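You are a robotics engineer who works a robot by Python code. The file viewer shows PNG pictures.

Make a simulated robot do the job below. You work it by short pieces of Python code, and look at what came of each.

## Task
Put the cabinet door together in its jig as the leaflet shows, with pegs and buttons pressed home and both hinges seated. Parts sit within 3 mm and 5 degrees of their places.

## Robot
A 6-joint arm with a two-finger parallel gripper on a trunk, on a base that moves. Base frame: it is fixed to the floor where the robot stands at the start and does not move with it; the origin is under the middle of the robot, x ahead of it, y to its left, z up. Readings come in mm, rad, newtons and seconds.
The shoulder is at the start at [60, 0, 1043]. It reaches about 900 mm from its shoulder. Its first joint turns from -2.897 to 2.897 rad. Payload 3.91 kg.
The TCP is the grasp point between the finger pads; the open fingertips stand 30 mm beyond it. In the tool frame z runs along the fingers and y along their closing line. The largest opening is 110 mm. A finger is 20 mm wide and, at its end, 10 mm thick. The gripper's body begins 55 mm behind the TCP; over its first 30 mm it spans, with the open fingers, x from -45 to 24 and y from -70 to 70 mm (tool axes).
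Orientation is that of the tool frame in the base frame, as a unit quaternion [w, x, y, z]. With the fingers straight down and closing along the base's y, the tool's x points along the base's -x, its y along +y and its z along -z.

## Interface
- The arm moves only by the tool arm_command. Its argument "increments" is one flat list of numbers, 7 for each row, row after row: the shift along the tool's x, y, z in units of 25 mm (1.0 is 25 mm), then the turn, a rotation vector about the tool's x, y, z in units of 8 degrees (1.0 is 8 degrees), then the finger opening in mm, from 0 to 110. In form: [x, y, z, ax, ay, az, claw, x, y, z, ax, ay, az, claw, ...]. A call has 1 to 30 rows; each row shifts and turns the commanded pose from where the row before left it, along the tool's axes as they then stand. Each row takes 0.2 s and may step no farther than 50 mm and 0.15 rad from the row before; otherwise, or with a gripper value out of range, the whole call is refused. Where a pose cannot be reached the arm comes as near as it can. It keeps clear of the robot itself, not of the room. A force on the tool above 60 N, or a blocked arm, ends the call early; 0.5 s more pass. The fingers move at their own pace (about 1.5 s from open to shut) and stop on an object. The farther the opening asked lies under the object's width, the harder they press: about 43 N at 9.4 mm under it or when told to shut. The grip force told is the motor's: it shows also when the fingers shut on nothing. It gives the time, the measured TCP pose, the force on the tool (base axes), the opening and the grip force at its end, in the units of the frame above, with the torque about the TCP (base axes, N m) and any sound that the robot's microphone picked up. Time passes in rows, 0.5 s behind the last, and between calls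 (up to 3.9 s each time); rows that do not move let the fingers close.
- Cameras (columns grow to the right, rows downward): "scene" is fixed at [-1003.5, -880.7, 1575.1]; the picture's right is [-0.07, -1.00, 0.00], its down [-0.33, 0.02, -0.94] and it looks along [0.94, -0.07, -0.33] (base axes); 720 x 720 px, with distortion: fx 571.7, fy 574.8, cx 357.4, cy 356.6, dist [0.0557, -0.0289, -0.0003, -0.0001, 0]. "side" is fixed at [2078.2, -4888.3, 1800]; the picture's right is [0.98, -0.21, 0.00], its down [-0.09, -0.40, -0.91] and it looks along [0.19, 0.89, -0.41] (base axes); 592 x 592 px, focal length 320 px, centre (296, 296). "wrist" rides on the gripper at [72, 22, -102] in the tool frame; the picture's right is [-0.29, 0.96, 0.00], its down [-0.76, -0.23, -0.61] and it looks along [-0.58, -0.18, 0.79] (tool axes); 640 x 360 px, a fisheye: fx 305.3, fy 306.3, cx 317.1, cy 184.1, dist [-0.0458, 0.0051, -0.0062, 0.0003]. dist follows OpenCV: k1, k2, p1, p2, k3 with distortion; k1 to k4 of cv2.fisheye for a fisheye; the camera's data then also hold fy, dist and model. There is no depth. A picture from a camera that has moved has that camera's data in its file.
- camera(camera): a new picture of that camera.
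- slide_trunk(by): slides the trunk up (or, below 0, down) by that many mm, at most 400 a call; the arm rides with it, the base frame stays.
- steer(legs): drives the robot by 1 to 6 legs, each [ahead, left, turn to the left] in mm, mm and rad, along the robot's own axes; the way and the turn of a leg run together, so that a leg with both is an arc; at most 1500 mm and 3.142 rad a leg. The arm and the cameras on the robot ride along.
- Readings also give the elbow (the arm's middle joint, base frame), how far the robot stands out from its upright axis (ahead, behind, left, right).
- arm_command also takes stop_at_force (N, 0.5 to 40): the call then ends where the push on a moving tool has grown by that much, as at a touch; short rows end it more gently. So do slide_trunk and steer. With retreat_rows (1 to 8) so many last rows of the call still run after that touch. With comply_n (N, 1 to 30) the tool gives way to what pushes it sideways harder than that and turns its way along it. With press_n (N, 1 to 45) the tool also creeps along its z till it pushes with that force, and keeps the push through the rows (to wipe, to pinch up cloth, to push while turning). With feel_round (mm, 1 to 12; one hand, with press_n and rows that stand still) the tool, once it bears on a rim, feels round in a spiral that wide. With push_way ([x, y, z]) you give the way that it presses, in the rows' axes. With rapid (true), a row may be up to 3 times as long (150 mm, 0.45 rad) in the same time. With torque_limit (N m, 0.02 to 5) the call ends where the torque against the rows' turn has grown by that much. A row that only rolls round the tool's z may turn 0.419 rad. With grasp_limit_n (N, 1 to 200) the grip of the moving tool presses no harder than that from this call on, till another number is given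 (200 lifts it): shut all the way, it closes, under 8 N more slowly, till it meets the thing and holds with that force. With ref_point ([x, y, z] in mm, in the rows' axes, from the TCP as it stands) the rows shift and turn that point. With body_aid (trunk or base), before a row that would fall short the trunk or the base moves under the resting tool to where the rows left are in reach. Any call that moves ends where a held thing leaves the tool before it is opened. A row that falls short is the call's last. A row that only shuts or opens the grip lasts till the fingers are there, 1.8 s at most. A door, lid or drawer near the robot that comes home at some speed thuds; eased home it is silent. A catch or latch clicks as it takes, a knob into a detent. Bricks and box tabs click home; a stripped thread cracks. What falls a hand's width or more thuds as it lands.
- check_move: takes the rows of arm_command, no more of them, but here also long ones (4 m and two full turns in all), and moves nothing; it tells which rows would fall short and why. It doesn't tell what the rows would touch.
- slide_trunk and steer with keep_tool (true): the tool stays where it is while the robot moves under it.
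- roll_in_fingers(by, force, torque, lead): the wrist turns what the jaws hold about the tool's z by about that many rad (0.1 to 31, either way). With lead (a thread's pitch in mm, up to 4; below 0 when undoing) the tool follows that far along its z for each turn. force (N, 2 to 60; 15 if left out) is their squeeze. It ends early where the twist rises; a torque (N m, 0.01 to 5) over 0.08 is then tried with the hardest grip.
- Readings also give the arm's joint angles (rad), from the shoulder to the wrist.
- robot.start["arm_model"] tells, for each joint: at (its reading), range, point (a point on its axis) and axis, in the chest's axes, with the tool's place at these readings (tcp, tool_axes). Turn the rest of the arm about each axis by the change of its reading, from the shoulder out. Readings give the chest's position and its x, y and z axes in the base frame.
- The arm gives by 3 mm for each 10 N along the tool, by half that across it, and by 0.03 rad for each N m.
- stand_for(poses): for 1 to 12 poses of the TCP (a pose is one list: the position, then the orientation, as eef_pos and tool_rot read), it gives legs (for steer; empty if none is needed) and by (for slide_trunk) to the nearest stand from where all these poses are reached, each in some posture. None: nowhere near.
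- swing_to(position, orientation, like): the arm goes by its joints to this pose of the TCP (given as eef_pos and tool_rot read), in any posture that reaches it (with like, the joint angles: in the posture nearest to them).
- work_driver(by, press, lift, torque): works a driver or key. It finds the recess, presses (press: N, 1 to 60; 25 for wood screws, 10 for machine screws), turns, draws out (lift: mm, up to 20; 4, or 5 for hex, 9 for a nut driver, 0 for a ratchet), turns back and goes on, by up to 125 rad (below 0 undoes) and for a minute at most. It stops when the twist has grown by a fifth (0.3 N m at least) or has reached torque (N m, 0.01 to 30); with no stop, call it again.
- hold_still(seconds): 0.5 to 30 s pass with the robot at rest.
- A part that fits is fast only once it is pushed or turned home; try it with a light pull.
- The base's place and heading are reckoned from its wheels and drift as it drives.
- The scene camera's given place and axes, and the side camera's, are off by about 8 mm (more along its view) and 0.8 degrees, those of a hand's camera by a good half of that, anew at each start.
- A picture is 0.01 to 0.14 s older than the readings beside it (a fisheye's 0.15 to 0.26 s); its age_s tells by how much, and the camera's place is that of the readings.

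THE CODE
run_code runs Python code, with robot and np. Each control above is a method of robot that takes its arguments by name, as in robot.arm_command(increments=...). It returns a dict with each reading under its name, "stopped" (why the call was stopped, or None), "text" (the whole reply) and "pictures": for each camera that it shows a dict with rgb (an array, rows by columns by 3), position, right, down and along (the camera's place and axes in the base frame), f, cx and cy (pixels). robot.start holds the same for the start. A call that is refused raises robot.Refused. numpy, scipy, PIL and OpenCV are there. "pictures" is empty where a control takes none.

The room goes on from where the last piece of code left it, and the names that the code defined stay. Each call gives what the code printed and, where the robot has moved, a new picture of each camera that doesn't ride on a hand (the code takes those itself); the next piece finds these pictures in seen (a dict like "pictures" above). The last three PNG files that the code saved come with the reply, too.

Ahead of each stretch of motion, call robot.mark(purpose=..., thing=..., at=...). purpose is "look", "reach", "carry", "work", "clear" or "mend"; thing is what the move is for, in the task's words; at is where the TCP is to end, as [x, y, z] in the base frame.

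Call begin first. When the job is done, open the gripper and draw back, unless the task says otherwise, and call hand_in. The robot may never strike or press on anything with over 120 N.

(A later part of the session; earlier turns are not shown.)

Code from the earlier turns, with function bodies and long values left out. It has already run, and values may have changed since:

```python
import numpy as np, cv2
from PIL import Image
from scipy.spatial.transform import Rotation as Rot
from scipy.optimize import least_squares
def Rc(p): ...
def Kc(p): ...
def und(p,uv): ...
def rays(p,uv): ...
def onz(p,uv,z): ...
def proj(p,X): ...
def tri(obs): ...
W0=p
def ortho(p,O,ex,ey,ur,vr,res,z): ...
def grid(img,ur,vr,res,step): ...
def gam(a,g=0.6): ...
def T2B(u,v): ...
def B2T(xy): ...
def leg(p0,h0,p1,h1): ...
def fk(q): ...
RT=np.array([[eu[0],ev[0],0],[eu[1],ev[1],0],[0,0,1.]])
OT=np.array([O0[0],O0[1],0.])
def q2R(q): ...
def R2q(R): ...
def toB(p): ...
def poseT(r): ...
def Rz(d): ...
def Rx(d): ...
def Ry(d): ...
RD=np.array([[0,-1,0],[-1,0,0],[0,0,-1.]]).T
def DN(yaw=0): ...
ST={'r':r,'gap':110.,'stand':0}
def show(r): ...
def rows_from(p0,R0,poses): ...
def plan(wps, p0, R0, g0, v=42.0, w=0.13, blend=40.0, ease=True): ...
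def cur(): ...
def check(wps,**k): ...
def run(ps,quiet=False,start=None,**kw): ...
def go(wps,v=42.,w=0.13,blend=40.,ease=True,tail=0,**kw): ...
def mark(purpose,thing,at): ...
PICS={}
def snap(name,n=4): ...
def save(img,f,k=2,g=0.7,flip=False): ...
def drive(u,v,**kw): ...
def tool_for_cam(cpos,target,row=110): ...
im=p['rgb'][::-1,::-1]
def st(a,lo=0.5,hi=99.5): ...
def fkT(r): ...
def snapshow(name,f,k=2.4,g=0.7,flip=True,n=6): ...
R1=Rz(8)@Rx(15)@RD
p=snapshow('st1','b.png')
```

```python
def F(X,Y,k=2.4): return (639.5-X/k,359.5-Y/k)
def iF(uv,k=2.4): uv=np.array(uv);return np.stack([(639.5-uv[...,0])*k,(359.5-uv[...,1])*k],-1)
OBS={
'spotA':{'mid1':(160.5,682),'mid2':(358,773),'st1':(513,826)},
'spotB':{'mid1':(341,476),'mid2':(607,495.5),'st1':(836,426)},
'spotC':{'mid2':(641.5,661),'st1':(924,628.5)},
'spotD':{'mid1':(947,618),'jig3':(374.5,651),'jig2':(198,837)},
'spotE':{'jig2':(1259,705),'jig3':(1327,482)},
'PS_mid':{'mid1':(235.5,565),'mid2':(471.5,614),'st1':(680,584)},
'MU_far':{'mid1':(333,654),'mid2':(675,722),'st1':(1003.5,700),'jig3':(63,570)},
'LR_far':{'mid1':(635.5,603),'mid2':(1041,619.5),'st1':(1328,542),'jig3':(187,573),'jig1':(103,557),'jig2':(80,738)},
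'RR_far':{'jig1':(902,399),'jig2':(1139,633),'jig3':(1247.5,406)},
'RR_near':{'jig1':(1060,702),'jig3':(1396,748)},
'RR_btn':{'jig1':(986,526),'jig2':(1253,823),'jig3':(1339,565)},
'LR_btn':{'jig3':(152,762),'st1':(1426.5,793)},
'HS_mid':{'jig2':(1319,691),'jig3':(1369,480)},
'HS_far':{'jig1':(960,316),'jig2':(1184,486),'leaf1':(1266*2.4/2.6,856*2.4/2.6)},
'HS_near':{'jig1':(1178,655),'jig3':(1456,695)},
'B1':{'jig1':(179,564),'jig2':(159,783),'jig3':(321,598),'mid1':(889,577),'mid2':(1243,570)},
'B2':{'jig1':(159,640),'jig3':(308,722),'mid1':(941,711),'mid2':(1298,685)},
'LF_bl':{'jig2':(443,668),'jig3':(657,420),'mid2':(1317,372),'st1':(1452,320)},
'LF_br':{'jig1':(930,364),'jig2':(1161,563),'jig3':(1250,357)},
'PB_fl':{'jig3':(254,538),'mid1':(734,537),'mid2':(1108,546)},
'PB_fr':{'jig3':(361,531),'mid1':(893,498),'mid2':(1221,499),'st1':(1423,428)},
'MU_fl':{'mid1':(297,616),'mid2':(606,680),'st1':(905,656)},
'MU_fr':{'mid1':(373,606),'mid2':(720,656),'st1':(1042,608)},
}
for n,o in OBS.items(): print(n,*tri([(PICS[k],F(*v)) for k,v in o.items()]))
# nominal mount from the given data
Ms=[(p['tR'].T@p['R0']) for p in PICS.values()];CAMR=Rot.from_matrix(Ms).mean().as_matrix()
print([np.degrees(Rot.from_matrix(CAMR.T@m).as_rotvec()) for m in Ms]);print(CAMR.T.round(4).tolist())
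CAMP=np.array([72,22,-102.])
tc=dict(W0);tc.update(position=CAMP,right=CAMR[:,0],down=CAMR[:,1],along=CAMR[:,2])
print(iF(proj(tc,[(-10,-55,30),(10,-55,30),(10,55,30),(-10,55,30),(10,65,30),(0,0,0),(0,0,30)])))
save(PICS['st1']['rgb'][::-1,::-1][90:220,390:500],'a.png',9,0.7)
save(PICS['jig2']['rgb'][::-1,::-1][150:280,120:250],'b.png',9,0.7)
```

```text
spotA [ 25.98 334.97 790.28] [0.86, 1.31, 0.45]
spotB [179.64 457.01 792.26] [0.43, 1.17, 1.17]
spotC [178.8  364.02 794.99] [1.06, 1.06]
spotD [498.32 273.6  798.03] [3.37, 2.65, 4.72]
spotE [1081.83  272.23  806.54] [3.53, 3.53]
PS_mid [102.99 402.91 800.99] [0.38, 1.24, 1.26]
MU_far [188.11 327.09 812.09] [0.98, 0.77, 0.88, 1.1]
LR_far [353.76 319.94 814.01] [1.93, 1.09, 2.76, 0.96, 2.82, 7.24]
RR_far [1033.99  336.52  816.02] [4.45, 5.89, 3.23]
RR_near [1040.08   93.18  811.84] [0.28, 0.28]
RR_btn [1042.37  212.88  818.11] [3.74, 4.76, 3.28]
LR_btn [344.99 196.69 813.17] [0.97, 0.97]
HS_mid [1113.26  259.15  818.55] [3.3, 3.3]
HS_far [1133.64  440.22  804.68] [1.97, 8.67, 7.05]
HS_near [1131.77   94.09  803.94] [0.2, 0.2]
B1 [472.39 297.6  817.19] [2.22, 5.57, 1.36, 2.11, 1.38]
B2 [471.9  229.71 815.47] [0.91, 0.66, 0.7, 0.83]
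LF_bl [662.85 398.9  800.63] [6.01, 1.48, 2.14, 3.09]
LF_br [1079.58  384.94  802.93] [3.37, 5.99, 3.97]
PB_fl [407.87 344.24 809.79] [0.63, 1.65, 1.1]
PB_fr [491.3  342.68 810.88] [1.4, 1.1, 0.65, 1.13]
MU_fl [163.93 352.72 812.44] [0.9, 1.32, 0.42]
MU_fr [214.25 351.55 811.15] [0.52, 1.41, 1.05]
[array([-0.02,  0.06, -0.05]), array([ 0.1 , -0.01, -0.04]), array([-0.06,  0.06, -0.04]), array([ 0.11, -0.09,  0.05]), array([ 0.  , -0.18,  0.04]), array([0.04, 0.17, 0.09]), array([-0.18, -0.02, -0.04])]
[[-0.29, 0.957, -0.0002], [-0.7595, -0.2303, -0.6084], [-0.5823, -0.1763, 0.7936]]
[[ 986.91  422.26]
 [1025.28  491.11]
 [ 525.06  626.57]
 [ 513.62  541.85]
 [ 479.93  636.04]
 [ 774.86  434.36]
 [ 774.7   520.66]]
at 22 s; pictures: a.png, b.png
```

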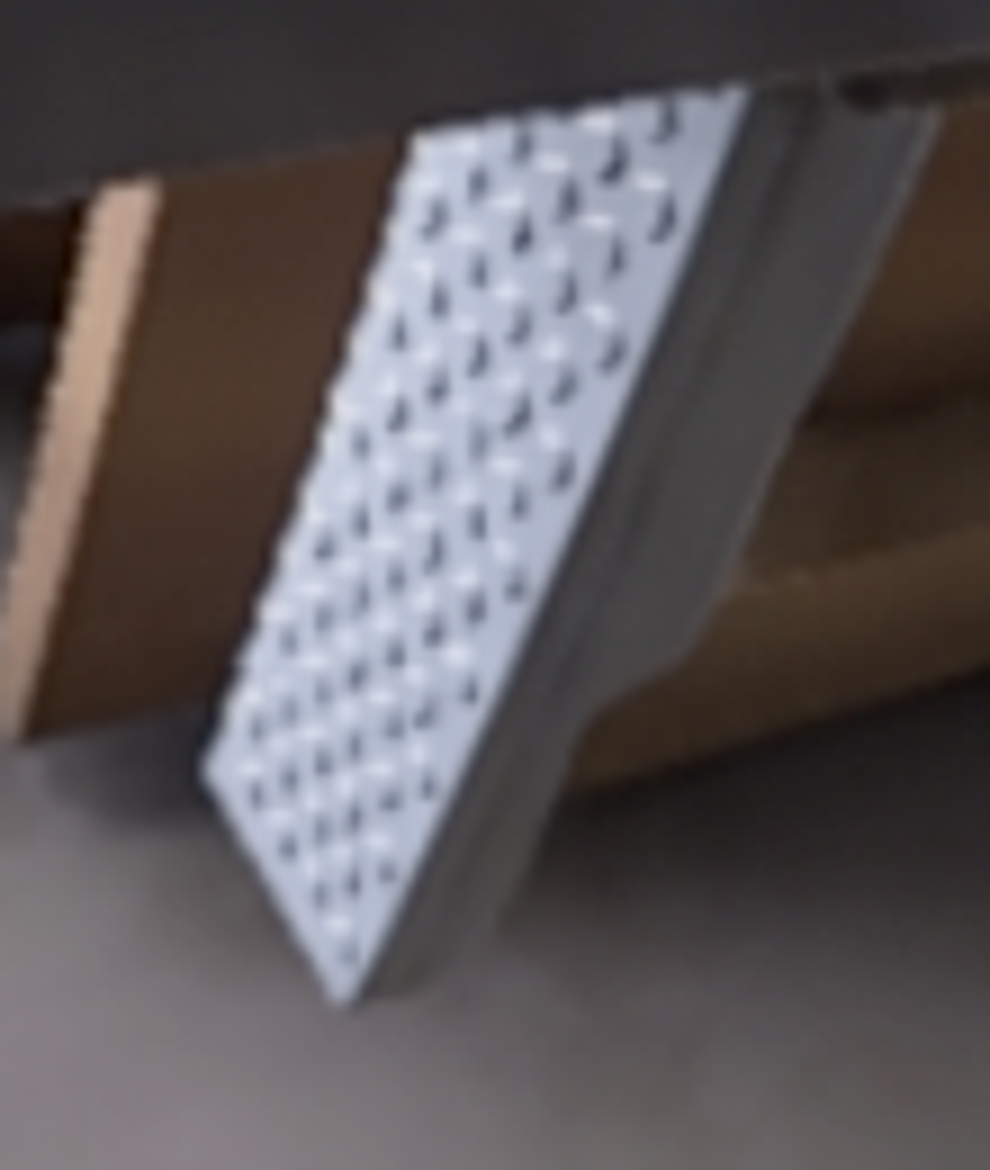

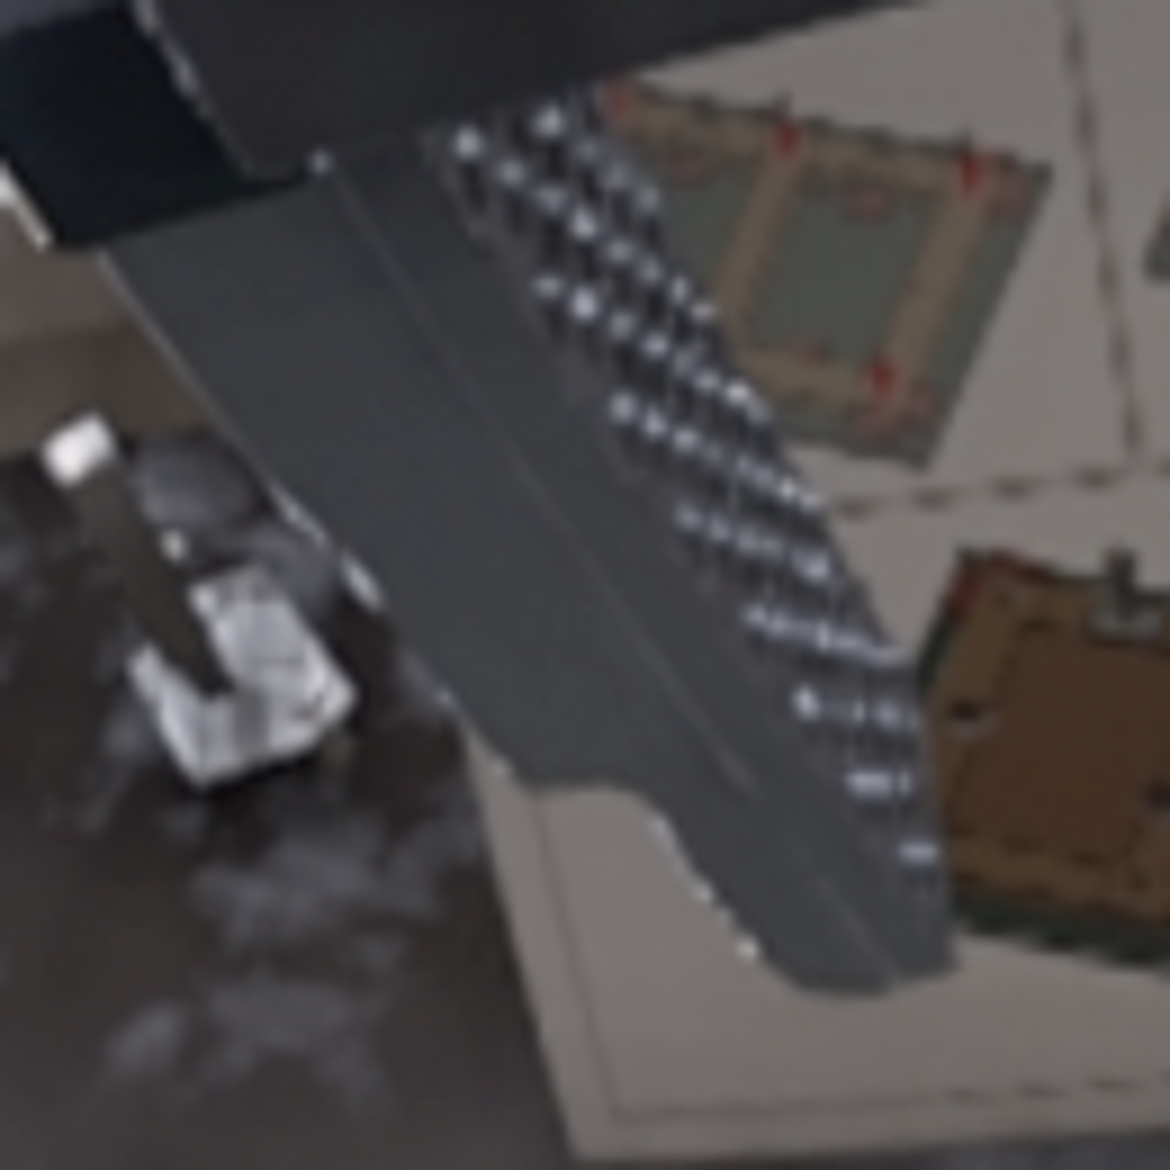

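```python
def mkcam(p,tp,tR,mp,mR):
    c=dict(p);R=tR@mR;c.update(position=tp+tR@mp,right=R[:,0],down=R[:,1],along=R[:,2]);return c
def prj(o,R,X):
    c=(np.asarray(X,float).reshape(-1,3)-o)@R
    r=np.hypot(c[:,0],c[:,1]);th=np.arctan2(r,c[:,2]);k=W0['dist'];t2=th*th
    td=th*(1+t2*(k[0]+t2*(k[1]+t2*(k[2]+t2*k[3]))));s_=td/np.maximum(r,1e-9)
    return np.c_[c[:,0]*s_*W0['f']+W0['cx'],c[:,1]*s_*W0['fy']+W0['cy']]
def rv(a): return Rot.from_rotvec(np.radians(a)).as_matrix()
def prior_pose(p):
    R=Rot.from_matrix([p['tR'],p['R0']@CAMR.T]).mean().as_matrix()
    return 0.5*(p['tp']+p['pos0']-R@CAMP),R
FING=[((-10,-55,30),(412.2,175.8)),((10,-55,30),(428.1,202.4)),((10,55,30),(226.3,257.4)),((-10,55,30),(221.7,225.6))]
FLINE=[((10,-55),(473.1,100)),((-10,-55),(435.8,105)),((-10,55),(186.3,160))]
def ba(OBS,names,usefing=1.,free_int=False):
    pts=list(OBS);X0=np.array([tri([(PICS[k],F(*v)) for k,v in OBS[n].items()])[0] for n in pts])
    pr={k:prior_pose(PICS[k]) for k in names}
    def unpack(x):
        mp=CAMP+x[:3];mR=CAMR@rv(x[3:6]);d=x[6:6+6*len(names)].reshape(-1,6);X=x[6+6*len(names):-3].reshape(-1,3)
        return mp,mR,d,X,x[-3:]
    def res(x,verbose=False):
        mp,mR,d,X,fz=unpack(x);out=[x[:3]/4,x[3:6]/0.5,(d[:,:3]/0.8).ravel(),(d[:,3:]/0.12).ravel(),fz/np.array([0.5,0.5,0.5])]
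        cams={k:(pr[k][0]+d[i,:3]+rv(d[i,3:])@pr[k][1]@mp,rv(d[i,3:])@pr[k][1]@mR) for i,k in enumerate(names)}
        for j,n in enumerate(pts):
            for k,v in OBS[n].items():
                e=prj(*cams[k],X[j])[0]-F(*v);out.append(e/0.5)
                if verbose and np.abs(e).max()>1: print(n,k,e)
        for P,v in FING:
            P=np.array(P,float);P=P+np.sign(P)*fz
            e=prj(mp,mR,P)[0]-F(*v,1);out.append(usefing*e/0.5)
            if verbose: print('fing',e)
        for P,v in FLINE:
            P=np.array(P,float);P=P+np.sign(P)*fz[:2]
            L=prj(mp,mR,[(P[0],P[1],z) for z in np.linspace(-60,10,141)]);q=np.array(F(*v,1));i=min(np.argmin(np.linalg.norm(L-q,axis=1)),139);t=L[i+1]-L[i];t/=np.linalg.norm(t)
            e=t[0]*(q-L[i])[1]-t[1]*(q-L[i])[0];out.append([usefing*e/0.5])
            if verbose: print('fline',e)
        return np.concatenate(out)
    x0=np.r_[np.zeros(6+6*len(names)),X0.ravel(),0,0,0]
    o=least_squares(res,x0,loss='soft_l1',f_scale=2.);res(o.x,True)
    mp,mR,d,X,fz=unpack(o.x);print('mount',o.x[:6],'fz',fz,'cost',o.cost)
    C=np.linalg.inv(o.jac.T@o.jac);print('sd',np.sqrt(np.diag(C))[:6])
    for k,a in zip(names,d): print(k,a)
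    return mp,mR,dict(zip(names,d)),dict(zip(pts,X))
names=['jig1','leaf1','jig2','jig3','mid1','mid2','st1']
_=ba(OBS,names,0.)
mp,mR,DD,XX=ba(OBS,names)
for n,x in XX.items(): print(n,x)
```

```text
fing [3.08 3.1 ]
fing [3.48 2.15]
fing [2.15 1.73]
fing [2.56 3.76]
fline -4.92513465636948
fline -4.588517083359478
fline -0.8588794961472886
mount [ 3.93  1.59 -4.57  0.33  0.06  0.34] fz [ 0. -0.  0.] cost 41.35099031091331
sd [3.82 3.83 3.15 0.34 0.13 0.13]
jig1 [-0.52 -0.21 -0.21 -0.03  0.06  0.08]
leaf1 [-0.41 -0.54 -0.9  -0.1   0.14 -0.03]
jig2 [ 1.29  4.61  1.79  0.53 -0.56 -0.01]
jig3 [-0.16 -0.51 -0.09 -0.07  0.03 -0.07]
mid1 [-0.24 -0.8   0.09 -0.05  0.05  0.01]
mid2 [ 0.21  0.62 -0.08  0.05  0.05 -0.  ]
st1 [ 0.08 -0.17 -0.12 -0.02 -0.04  0.01]
fing [-0.23  0.2 ]
fing [0.6  0.09]
fing [-0.27 -0.7 ]
fing [0.18 0.46]
fline -0.22050742189330114
fline 0.4398130975150592
fline -0.042784547734480816
mount [ 2.44  2.79 -4.41  0.12  0.07  0.3 ] fz [-0.34  0.04  0.02] cost 44.74847030887928
sd [0.72 0.39 1.28 0.22 0.12 0.08]
jig1 [-0.56 -0.23 -0.37 -0.05  0.06  0.06]
leaf1 [-0.43 -0.46 -0.84 -0.09  0.13 -0.02]
jig2 [ 1.33  4.87  1.91  0.54 -0.57 -0.01]
jig3 [-0.07 -0.37  0.03 -0.06  0.02 -0.09]
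mid1 [-0.3  -0.89  0.05 -0.06  0.06  0.01]
mid2 [ 0.17  0.47 -0.1   0.04  0.06 -0.01]
st1 [ 0.11 -0.17 -0.11 -0.02 -0.04  0.01]
spotA [ 23.58 332.11 798.62]
spotB [176.06 453.63 798.14]
spotC [175.32 361.95 798.81]
spotD [494.34 274.13 798.33]
spotE [1098.57  277.9   791.69]
PS_mid [ 99.82 399.84 807.84]
MU_far [184.14 324.75 817.57]
LR_far [349.99 318.8  817.31]
RR_far [1035.46  337.99  813.69]
RR_near [1035.81   88.17  813.81]
RR_btn [1044.56  212.53  814.76]
LR_btn [339.89 194.3  817.69]
HS_mid [1135.14  264.9   801.43]
HS_far [1137.11  444.05  799.68]
HS_near [1127.21   88.75  805.64]
B1 [468.61 296.63 819.89]
B2 [467.26 226.77 819.59]
LF_bl [661.34 397.55 802.9 ]
LF_br [1081.94  386.98  800.64]
PB_fl [403.99 341.81 813.79]
PB_fr [487.46 339.61 814.25]
MU_fl [160.07 349.76 818.32]
MU_fr [210.22 348.62 816.82]
at 22 s; pictures: none, as the robot has not moved
```

```python
p=snap('st1b',8);a=PICS['st1']
print(p['pos0']-a['pos0'],p['age_s'],a['age_s'],a['diff'],p['diff'],[ (k,round(PICS[k]['diff'],2),PICS[k]['age_s']) for k in PICS])
def g32(x): return cv2.cvtColor(x,cv2.COLOR_RGB2GRAY).astype(np.float32)
for (x0,y0) in[(200,40),(330,80),(400,0),(60,100)]:
    print(cv2.phaseCorrelate(g32(a['rgb'])[y0:y0+64,x0:x0+64],g32(p['rgb'])[y0:y0+64,x0:x0+64],cv2.createHanningWindow((64,64),cv2.CV_32F)))
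print(robot.camera(camera='wrist')['text'], [m for m in dir(robot) if not m.startswith('_')])
```

```text
[0. 0. 0.] 0.212 0.212 1.5609620949074074 5.668531539351852 [('jig1', 2.08, 0.202), ('leaf1', 1.97, 0.207), ('jig2', 8.97, 0.217), ('jig3', 1.83, 0.226), ('mid1', 3.28, 0.195), ('mid2', 4.4, 0.22), ('st1', 1.56, 0.212), ('st1b', 5.67, 0.212)]
((-0.014527229760396665, -0.02479843906419177), 0.973538636113517)
((-0.027162503045815356, 0.012100902651845047), 0.9887286215089262)
((-0.011447072656828539, 0.02707263976999741), 1.0015531701501459)
((-0.02430777302521392, 0.0007618401100017991), 0.9626175342127681)
taken ['Refused', 'start']
at 22 s; pictures: none, as the robot has not moved
```

```python
MOUNT={'p':mp,'R':mR}
def cam(name):
    p=PICS[name];t,R=prior_pose(p);d=DD.get(name,np.zeros(6))
    return mkcam(p,t+d[:3],rv(d[3:])@R,MOUNT['p'],MOUNT['R'])
def orth(name,ur,vr,z,res=0.3,step=20,g=0.7):
    c=cam(name) if isinstance(name,str) else name
    return grid(gam(ortho(c,(0,0),(1,0),(0,1),ur,vr,res,z),g),ur,vr,res,step)
Image.fromarray(orth('jig1',(520,1180),(10,400),816,0.4,50)).save('a.png')
Image.fromarray(orth('jig3',(520,1180),(10,400),816,0.4,50)).save('b.png')
Image.fromarray(np.hstack([orth(n,(50,250),(190,610),817.5,0.4,50) for n in('mid1','mid2','st1')])).save('c.png')
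```

```text
at 22 s; pictures: a.png, b.png, c.png
```

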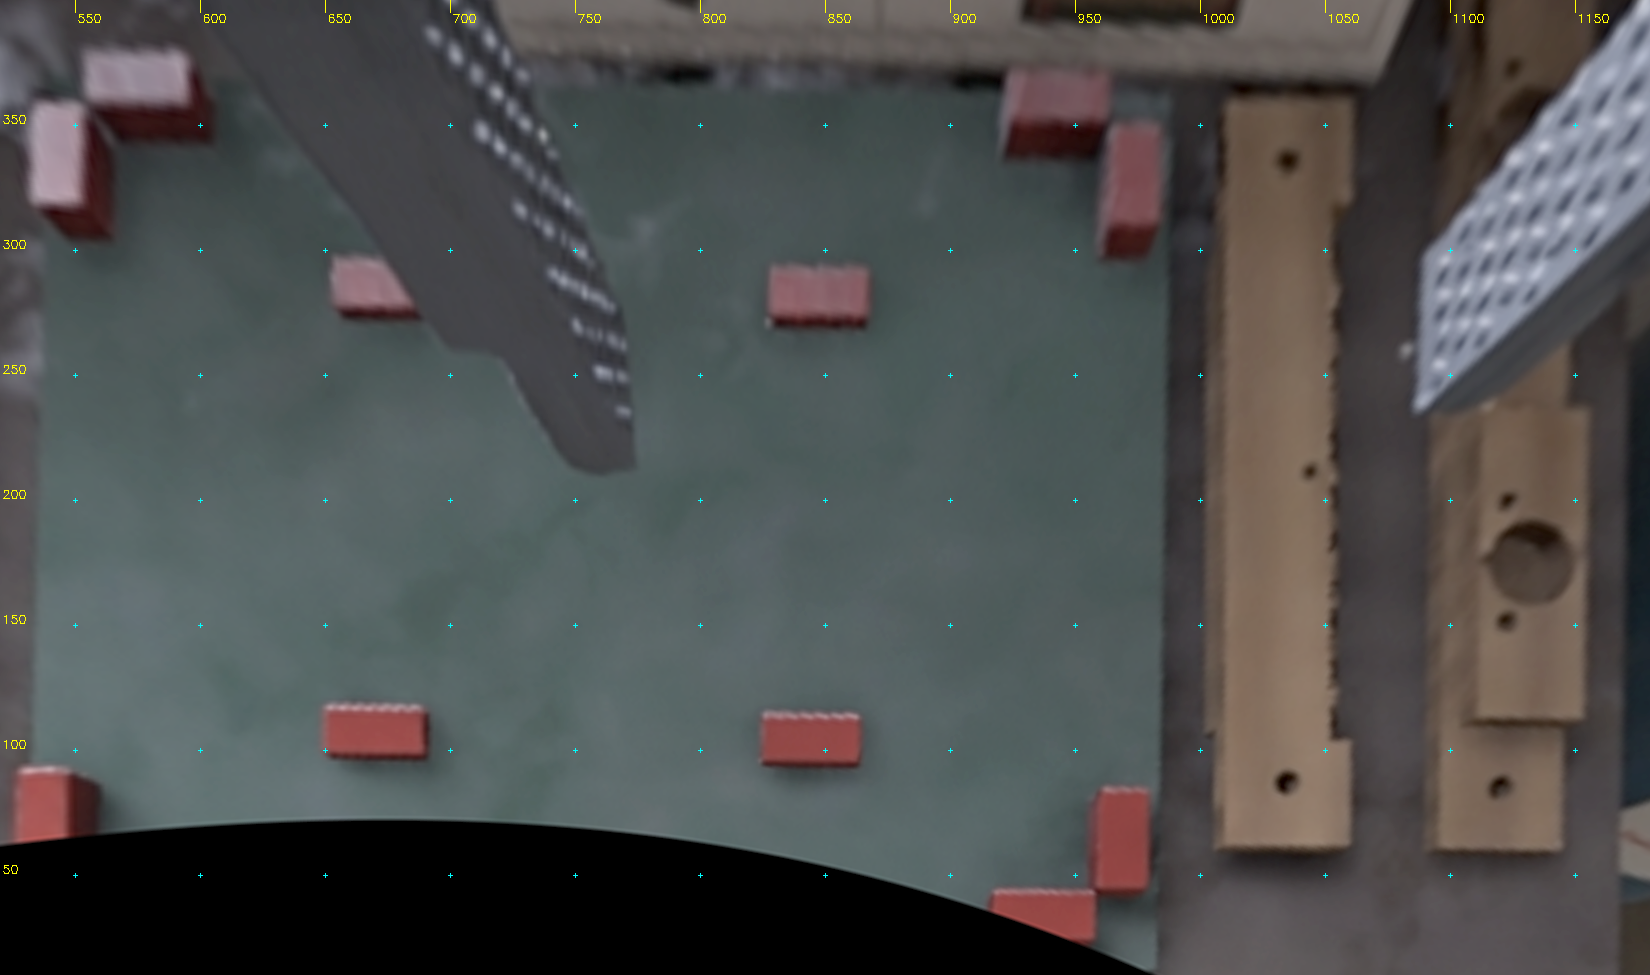

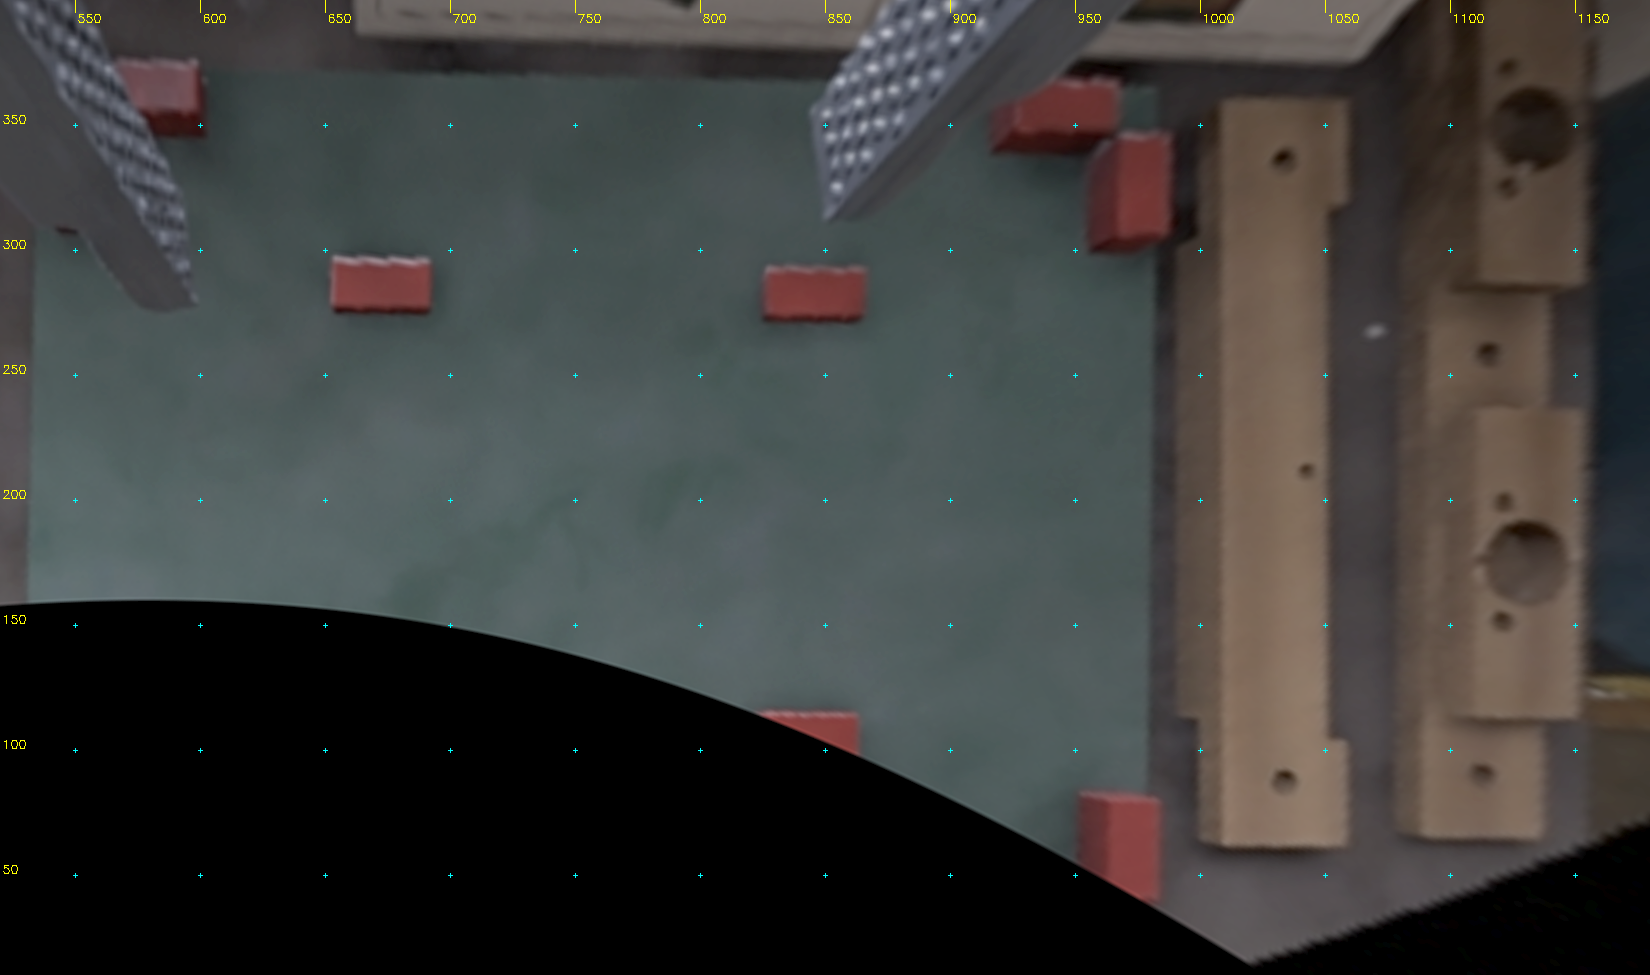

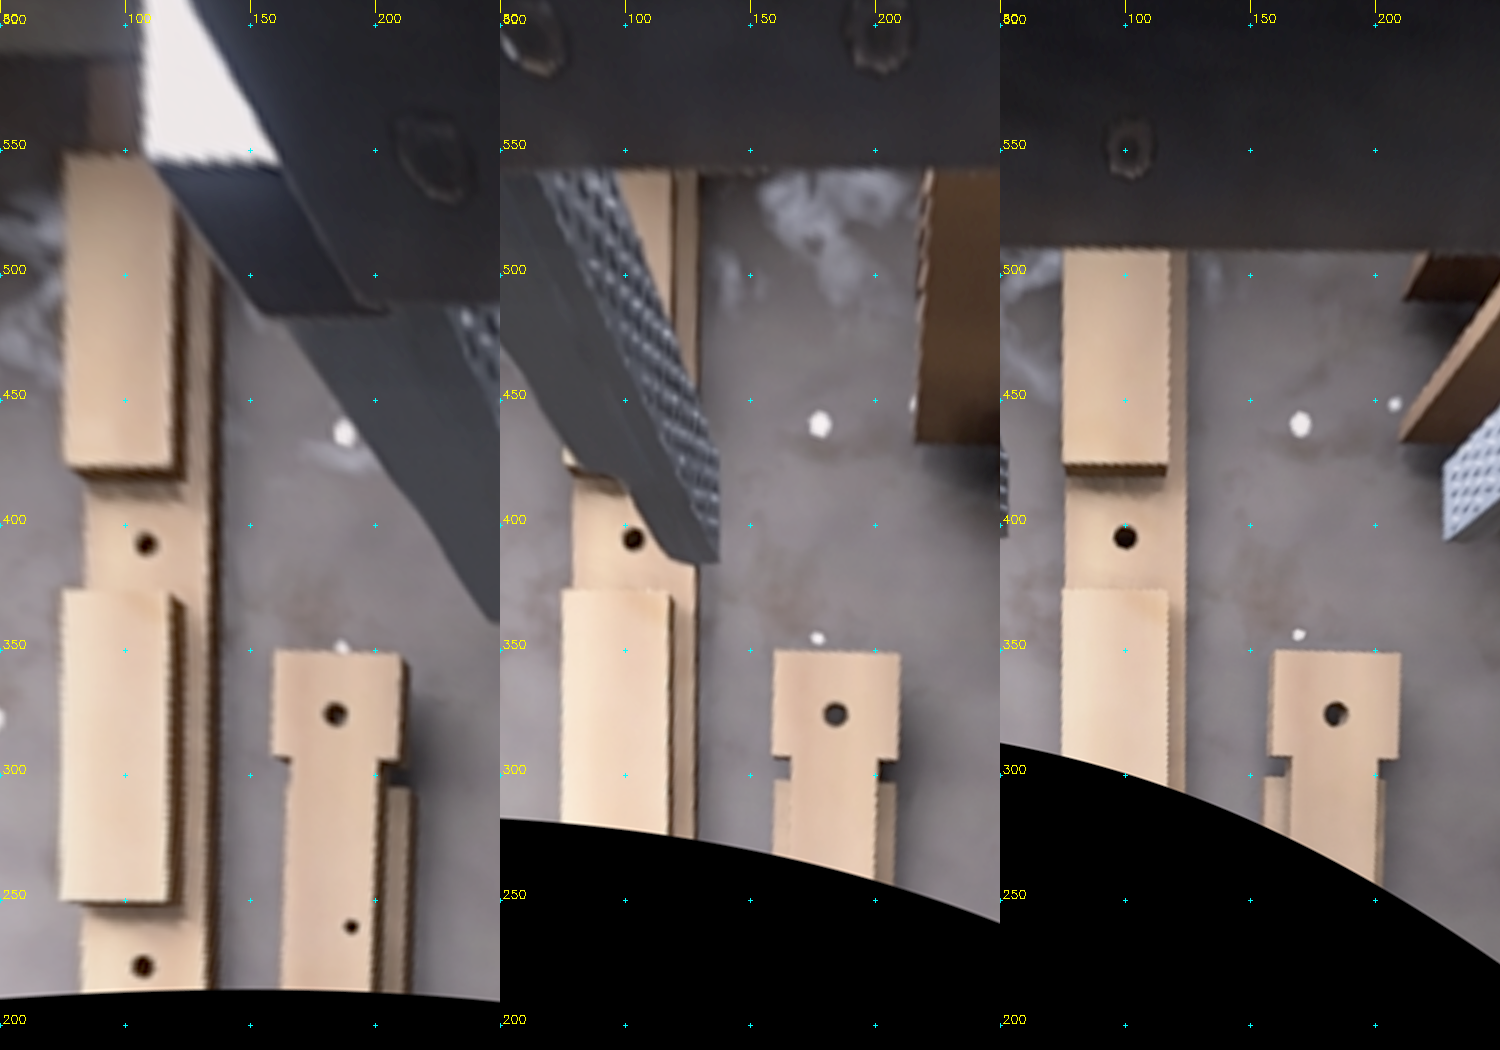

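```python
from scipy.ndimage import map_coordinates,gaussian_filter1d
DIM=dict(W=50.,T=19.,H=9.5,Ls=400.,Lr=300.,Rb=8.,N=50.5,sh=50.,hr=4.5,br=3.,bx=8.5,by=40.,cr=17.5,cy=3.,hy=-7.,hx=24.,dr=4.,
 jx=235.,jy=185.,jt=12.,ch=18.,ih=6.,cx_=0.7,cy_=0.7,ci=0.7,cl=40.,cw=20.,ce=0.,cs=0.,ix=87.5,il=40.,iw=20.,z0=798.5,PL=214.,PW=139.,PT=8.)
def box(x0,x1,y0,y1,z0,z1): return [min(x0,x1),min(y0,y1),min(z0,z1),max(x0,x1),max(y0,y1),max(z0,z1)]
def m_stile(D,cups=False):  # x along, +y = rebate (inner) side, z=0 underside
    w=D['W']/2;L=D['Ls']/2
    B=[box(-L,L,-w,w,0,D['H'])]+[box(s_*D['N']/2,s_*(L-D['sh']),-w,w-D['Rb'],D['H'],D['T']) for s_ in(-1,1)]
    C=[(x,0,D['H'],D['hr']) for x in(-(L-w),0,L-w)]
    if cups:
        for s_ in(-1,1):
            C+=[(s_*87.5,-D['cy'],D['T'],D['cr'])]+[(s_*87.5+t*D['hx'],-D['hy'],D['T'],D['dr']) for t in(-1,1)]
    return B,C
def m_rail(D,mun=False):  # x along, +y = rebate side
    w=D['W']/2;L=D['Lr']/2;a=L-D['W']+D['Rb']
    B=[box(-(L-D['sh']),L-D['sh'],-w,w,0,D['T']-D['H']),box(-a,a,(-w+D['Rb']) if mun else -w,w-D['Rb'],D['T']-D['H'],D['T'])]+[box(s_*a,s_*L,-w,w,D['T']-D['H'],D['T']) for s_ in(-1,1)]
    C=[(x,0,D['T'],D['hr']) for x in(-(L-w),L-w)]
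    C+=[(D['by'],-D['bx'],D['T'],D['br']),(-D['by'],D['bx'],D['T'],D['br'])] if mun else [(0,D['bx'],D['T'],D['br'])]
    return B,C
def m_jig(D):
    B=[box(-D['jx'],D['jx'],-D['jy'],D['jy'],-D['jt'],0)]
    for a in(-1,1):
        for b in(-1,1):
            B+=[box(a*(200+D['ce']-D['cl']),a*(200+D['ce']),b*(150+D['cy_']),b*(150+D['cy_']+D['cw']),0,D['ch']),
                box(a*(200+D['cx_']),a*(200+D['cx_']+D['cw']),b*(150+D['cs']-D['cl']),b*(150+D['cs']),0,D['ch']),
                box(a*(D['ix']-D['il']/2),a*(D['ix']+D['il']/2),b*(100-D['ci']-D['iw']),b*(100-D['ci']),0,D['ih'])]
    return B,[]
def m_panel(D): return [box(-D['PL']/2,D['PL']/2,-D['PW']/2,D['PW']/2,0,D['PT'])],[]
TYPES={'jig':m_jig,'PS':m_stile,'HS':lambda D:m_stile(D,True),'LR':m_rail,'RR':m_rail,'MU':lambda D:m_rail(D,True),'P1':m_panel,'P2':m_panel}
# pose: x,y,z (over table),rx,ry,yaw
OBJ={'jig':[758.3,195.3,12,0,0,-1.],'PS':[99.8,399.8,0,0,0,-90.2],'HS':[1128,265,0,0,0,90],'LR':[348.5,194,0,0,0,89.3],'RR':[1034,211,0,0,0,-90],'MU':[182,200,0,0,0,89]}
def opose(a,D): return np.array([a[0],a[1],a[2]+D['z0']]),Rz(a[5])@rv([a[3],a[4],0])
BODY=np.array([F(*a) for a in[(258,235),(262,380),(302,434),(364,414),(452,389),(702,324),(962,272),(1132,249),(1222,248),(1260,118),(1292,-5),(188,-5),(185,45)]])
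def gmask(gap):
    m=np.ones((360,640),np.uint8);cv2.fillPoly(m,[BODY.round().astype(np.int32)],0)
    for s_ in(-1,1):
        for(y1,z0,z1)in((10.5,0,31),(19,-60,12)):
            P=[(x,s_*(gap/2+y),z) for x in(-11,11) for y in(-0.5,y1) for z in np.linspace(z0,z1,6)]
            cv2.fillConvexPoly(m,cv2.convexHull(prj(MOUNT['p'],MOUNT['R'],P).round().astype(np.int32)),0)
    yy,xx=np.mgrid[:360,:640];m[np.hypot(xx-319.5,yy-179.5)>300]=0;m[:2]=0;m[-2:]=0
    return cv2.erode(m,np.ones((5,5),np.uint8))
def inside(B,P): B=np.array(B);return ((P[:,None,:]>B[None,:,:3])&(P[:,None,:]<B[None,:,3:])).all(2).any(1)
def samples(tp,D,step=4.):
    B,C=TYPES[tp](D);B=np.array(B);I=[];Fr=[];Tn=[]
    for i,b in enumerate(B):
        for ax in range(3):
            o=[k for k in range(3) if k!=ax];L=b[3+ax]-b[ax];n=max(1,int(L/step))
            if L<4: continue
            t=(1.5+(L-3)*(np.arange(n)+.5)/n)/L
            for f0 in(0,1):
                for f1 in(0,1):
                    f=np.zeros((n,3));f[:,ax]=t;f[:,o[0]]=f0;f[:,o[1]]=f1;P=b[:3]+f*(b[3:]-b[:3]);cnt=0
                    for s0 in(-1,1):
                        for s1 in(-1,1):
                            d=np.zeros(3);d[o[0]]=s0*.6;d[o[1]]=s1*.6;cnt=cnt+inside(B,P+d)
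                    ok=(cnt==1)|((cnt==3)&(tp=='jig'))
                    I+=[i]*ok.sum();Fr+=list(f[ok]);Tn+=[np.eye(3)[ax]]*ok.sum()
    for j,c in enumerate(C):
        n=max(12,int(6.28*c[3]/2.5))
        for a in np.arange(n)*2*np.pi/n: I.append(-1-j);Fr.append([np.cos(a),np.sin(a),0]);Tn.append([-np.sin(a),np.cos(a),0])
    return np.array(I),np.array(Fr),np.array(Tn)
def spts(BC,I,Fr):
    B,C=BC;P=np.zeros((len(I),3));m=I>=0
    if m.any(): b=np.array(B)[I[m]];P[m]=b[:,:3]+Fr[m]*(b[:,3:]-b[:,:3])
    if (~m).any(): c=np.array(C)[-1-I[~m]];P[~m]=c[:,:3]+Fr[~m]*c[:,3:4]
    return P
def occl(o,X,scene,D):
    hid=np.zeros(len(X),bool)
    for tp,(t,R) in scene.items():
        B=np.array(TYPES[tp](D)[0]);ol=(o-t)@R;Xl=(X-t)@R;d=ol-Xl;d/=np.linalg.norm(d,axis=1)[:,None];d[np.abs(d)<1e-9]=1e-9
        a=(B[None,:,:3]+.15-Xl[:,None])/d[:,None];b=(B[None,:,3:]-.15-Xl[:,None])/d[:,None]
        t0=np.minimum(a,b).max(2);t1=np.maximum(a,b).min(2);hid|=((t1>t0)&(t1>0.3)).any(1)
    return hid
def findedge(img,uv,nr,rng,thr):
    ss=np.arange(-rng-1.5,rng+1.51,0.25);tn=np.c_[-nr[:,1],nr[:,0]];prof=0
    for k in(-1.5,-0.75,0,0.75,1.5):
        Q=uv[:,None,:]+ss[None,:,None]*nr[:,None,:]+k*tn[:,None,:]
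        prof=prof+np.stack([map_coordinates(img[...,c],[Q[...,1],Q[...,0]],order=1,mode='nearest') for c in range(3)],-1)/5
    g=np.linalg.norm(gaussian_filter1d(prof,2.2,axis=1,order=1),axis=2)*4
    pk=(g[:,1:-1]>=g[:,:-2])&(g[:,1:-1]>g[:,2:])&(np.abs(ss[1:-1])<=rng)
    sc=np.where(pk,np.sqrt(g[:,1:-1])*np.exp(-0.5*(ss[1:-1]/(0.7*rng))**2),0);i=sc.argmax(1)+1;r_=np.arange(len(uv))
    a,b,c=g[r_,i-1],g[r_,i],g[r_,i+1];off=ss[i]+0.25*0.5*(a-c)/np.minimum(a-2*b+c,-1e-9)
    return off,b,(sc.max(1)>0)&(b>thr)
def camof(p,d,mp,mR):
    t,R=p['prior'];R=rv(d[3:])@R;return t+d[:3]+R@mp,R@mR,t+d[:3],R
def fit(names,scenes,free,dims={},mount=False,rngs=(4,2.5,1.5),thr=7.,camsd=(0.8,0.12),step=4.,verbose=True,use=None):
    # scenes[name]: {type:key}; OBJ[key] pose; key starting with '@' is in the tool frame; free: {key:sd6}
    global DIM
    for n in names: PICS[n]['prior']=prior_pose(PICS[n]);DD.setdefault(n,np.zeros(6))
    idx=[];x0=[];sd=[];mu=[]
    def add(k,i,v,s_,m): idx.append((k,i));x0.append(v);sd.append(s_);mu.append(m)
    for k,s6 in free.items():
        for i in range(6):
            if s6[i]>0: add(('o',k),i,OBJ[k][i],s6[i],OBJ[k][i])
    for k,s_ in dims.items(): add(('d',k),0,DIM[k],s_,DIM[k])
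    for n in names:
        cs=PICS[n].get('camsd',camsd)
        if cs[0]>0:
            for i in range(6): add(('c',n),i,DD[n][i],cs[i//3],0)
    if mount:
        m0=np.r_[MOUNT['p']-CAMP,np.degrees(Rot.from_matrix(CAMR.T@MOUNT['R']).as_rotvec())]
        for i in range(6): add(('m',0),i,m0[i],(4,0.5)[i//3],0)
    x=np.array(x0,float);sd=np.array(sd);mu=np.array(mu,float)
    def unp(x):
        O={k:list(v) for k,v in OBJ.items()};D=dict(DIM);Cc={n:DD[n].copy() for n in names};m=np.zeros(6)
        for((a,k),i),v in zip(idx,x):
            if a=='o':O[k][i]=v
            elif a=='d':D[k]=v
            elif a=='c':Cc[k][i]=v
            else:m[i]=v
        return O,D,Cc,((CAMP+m[:3],CAMR@rv(m[3:])) if mount else (MOUNT['p'],MOUNT['R']))
    def wpose(key,O,D,tt,tR):
        if key[0]=='@': a=O[key];return tt+tR@np.array(a[:3]),tR@HELD[key]@Rz(a[5])@rv([a[3],a[4],0])
        if key[0]=='#':
            t,R=opose(O[O['_jig'][0]] if False else O[JIGKEY[0]],D);a=O[key];return t+R@np.array(a[:3]),R@Rz(a[5])@rv([a[3],a[4],0])
        return opose(O[key],D)
    for rng in rngs:
        O,D,Cc,(mp,mR)=unp(x);M=[];SM={}
        for n in names:
            p=PICS[n];o,R,tt,tR=camof(p,Cc[n],mp,mR);sc={tp:wpose(k,O,D,tt,tR) for tp,k in scenes[n].items()};mk=gmask(p['gap']);img=p['rgb'].astype(np.float32)
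            if 'mask' in p: mk=mk*p['mask']
            for tp,key in scenes[n].items():
                if use is not None and tp not in use: continue
                if tp not in SM: SM[tp]=samples(tp,D,step)
                I,Fr,Tn=SM[tp];t,Ro=sc[tp];X=t+spts(TYPES[tp](D),I,Fr)@Ro.T;uv=prj(o,R,X);ui=uv.round().astype(int)
                ok=(ui[:,0]>=0)&(ui[:,0]<640)&(ui[:,1]>=0)&(ui[:,1]<360)&(((X-o)@R)[:,2]>0);ok[ok]=mk[ui[ok,1],ui[ok,0]]>0
                if ok.sum()==0: continue
                ok[ok]=~occl(o,X[ok],sc,D)
                if ok.sum()==0: continue
                I,Fr,X,uv=I[ok],Fr[ok],X[ok],uv[ok];tn=prj(o,R,X+0.3*Tn[ok]@Ro.T)-uv;ln=np.linalg.norm(tn,axis=1);tn/=ln[:,None];nr=np.c_[tn[:,1],-tn[:,0]]
                off,g,good=findedge(img,uv,nr,rng,thr)
                dd=uv[None]-uv[:,None];dn=np.abs((dd*nr[:,None]).sum(2));dt=np.abs((dd*tn[:,None]).sum(2))
                good&=~((dn>0.5)&(dn<2.6)&(dt<3)&(np.abs(nr@nr.T)>0.9)&((I[:,None]>=0)|(I[:,None]!=I[None]))).any(1)
                wt=np.minimum(1,np.sqrt(g/30))*np.minimum(1,np.sqrt(ln/0.3*step/3))
                M.append((n,tp,key,I[good],Fr[good],(uv+off[:,None]*nr)[good],nr[good],wt[good],uv))
        def res(x):
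            O,D,Cc,(mp,mR)=unp(x);cs={n:camof(PICS[n],Cc[n],mp,mR) for n in names};BC={tp:TYPES[tp](D) for tp in SM};out=[]
            for n,tp,key,I,Fr,q,nr,wt,_ in M:
                o,R,tt,tR=cs[n];t,Ro=wpose(key,O,D,tt,tR);e=((prj(o,R,t+spts(BC[tp],I,Fr)@Ro.T)-q)*nr).sum(1)
                c=0.25*rng;e=np.sign(e)*c*np.sqrt(np.log1p((e/c)**2));out.append(e*wt/0.8)
            out.append((x-mu)/sd)
            if mount:
                for P,v in FING: out.append((prj(mp,mR,P)[0]-F(*v,1))/0.4)
            return np.concatenate(out)
        o_=least_squares(res,x,x_scale=sd,max_nfev=12);x=o_.x
    O,D,Cc,(mp,mR)=unp(x);se=np.sqrt(np.diag(np.linalg.inv(o_.jac.T@o_.jac)));SE=dict(zip(idx,se))
    for k in free: OBJ[k]=O[k];print(k,np.array(O[k]),'sd',np.array([SE.get((('o',k),i),0) for i in range(6)]))
    DIM=D
    if dims: print({k:(round(float(D[k]),2),round(float(SE[(('d',k),0)]),2)) for k in dims})
    for n in names:
        DD[n]=Cc[n]
        if verbose: print(n,DD[n],{m[1]:len(m[3]) for m in M if m[0]==n})
    if mount: MOUNT['p']=mp;MOUNT['R']=mR;print('mount',x[-6:],se[-6:])
    print('rms',np.sqrt(2*o_.cost/len(o_.fun)));ST['M']=M
HELD={};JIGKEY=['jig']
def overlay(n,f,k=2.6,crop=None,g=0.7):
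    im=cv2.resize(gam(PICS[n]['rgb'],g)[::-1,::-1].copy(),None,fx=k,fy=k,interpolation=cv2.INTER_CUBIC)
    for m in ST['M']:
        if m[0]==n:
            for a in iF(m[8],k): cv2.circle(im,(int(a[0]*16-8),int(a[1]*16-8)),16,(0,255,255),-1,cv2.LINE_AA,4)
    if crop: im=im[int(crop[1]*k):int(crop[3]*k),int(crop[0]*k):int(crop[2]*k)]
    Image.fromarray(im).save(f)
PICS['jig2']['camsd']=(4,0.6)
names=['jig1','jig2','jig3','mid1','mid2','st1'];sc={n:{k:k for k in OBJ} for n in names}
import time;t0=time.time()
fr={k:(3,3,0,0,0,1) for k in OBJ};fr['jig']=(3,3,4,0,0,1)
fit(names,sc,fr,dims=dict(z0=2,T=1,H=1,jx=8,jy=8,ch=5,ih=3,bx=2,cy=3,hy=3),rngs=(5,3))
print(time.time()-t0)
overlay('jig1','a.png');overlay('jig3','b.png');overlay('mid1','c.png')
```

```text
jig [758.21 197.33  11.4    0.     0.    -0.96] sd [0.4  0.43 0.28 0.   0.   0.05]
PS [100.81 399.63   0.     0.     0.   -90.24] sd [0.44 0.51 0.   0.   0.   0.07]
HS [1130.42  264.21    0.      0.      0.     89.1 ] sd [0.55 0.63 0.   0.   0.   0.11]
LR [349.36 193.78   0.     0.     0.    89.41] sd [0.39 0.41 0.   0.   0.   0.09]
RR [1034.89  213.2     0.      0.      0.    -90.07] sd [0.47 0.58 0.   0.   0.   0.08]
MU [181.14 199.73   0.     0.     0.    88.34] sd [0.44 0.44 0.   0.   0.   0.12]
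{'z0': (798.49, 0.44), 'T': (18.81, 0.16), 'H': (9.12, 0.15), 'jx': (229.87, 0.16), 'jy': (193.78, 0.21), 'ch': (15.44, 0.22), 'ih': (6.68, 0.27), 'bx': (8.95, 0.31), 'cy': (3.5, 0.47), 'hy': (-6.23, 0.4)}
jig1 [-0.51 -0.16  0.3   0.17  0.02  0.16] {'jig': 482, 'PS': 0, 'HS': 272, 'LR': 115, 'RR': 207}
jig2 [ 2.93  1.56  1.82  1.75 -0.56  0.15] {'jig': 335, 'PS': 0, 'HS': 288, 'RR': 128}
jig3 [-0.2  -0.17  1.21  0.11 -0.13  0.04] {'jig': 319, 'PS': 104, 'HS': 270, 'LR': 150, 'RR': 265, 'MU': 42}
mid1 [-0.59 -0.99 -0.22  0.11 -0.09  0.03] {'jig': 418, 'PS': 312, 'HS': 167, 'LR': 168, 'RR': 114, 'MU': 144}
mid2 [ 0.3   0.77 -0.38  0.07 -0.07 -0.04] {'jig': 329, 'PS': 72, 'HS': 2, 'LR': 158, 'MU': 110}
st1 [ 0.57  0.29 -0.99 -0.05 -0.19 -0.02] {'jig': 99, 'PS': 174, 'LR': 151, 'MU': 101}
rms 0.2934934826785923
3.9953389167785645
at 22 s; pictures: a.png, b.png, c.png
```

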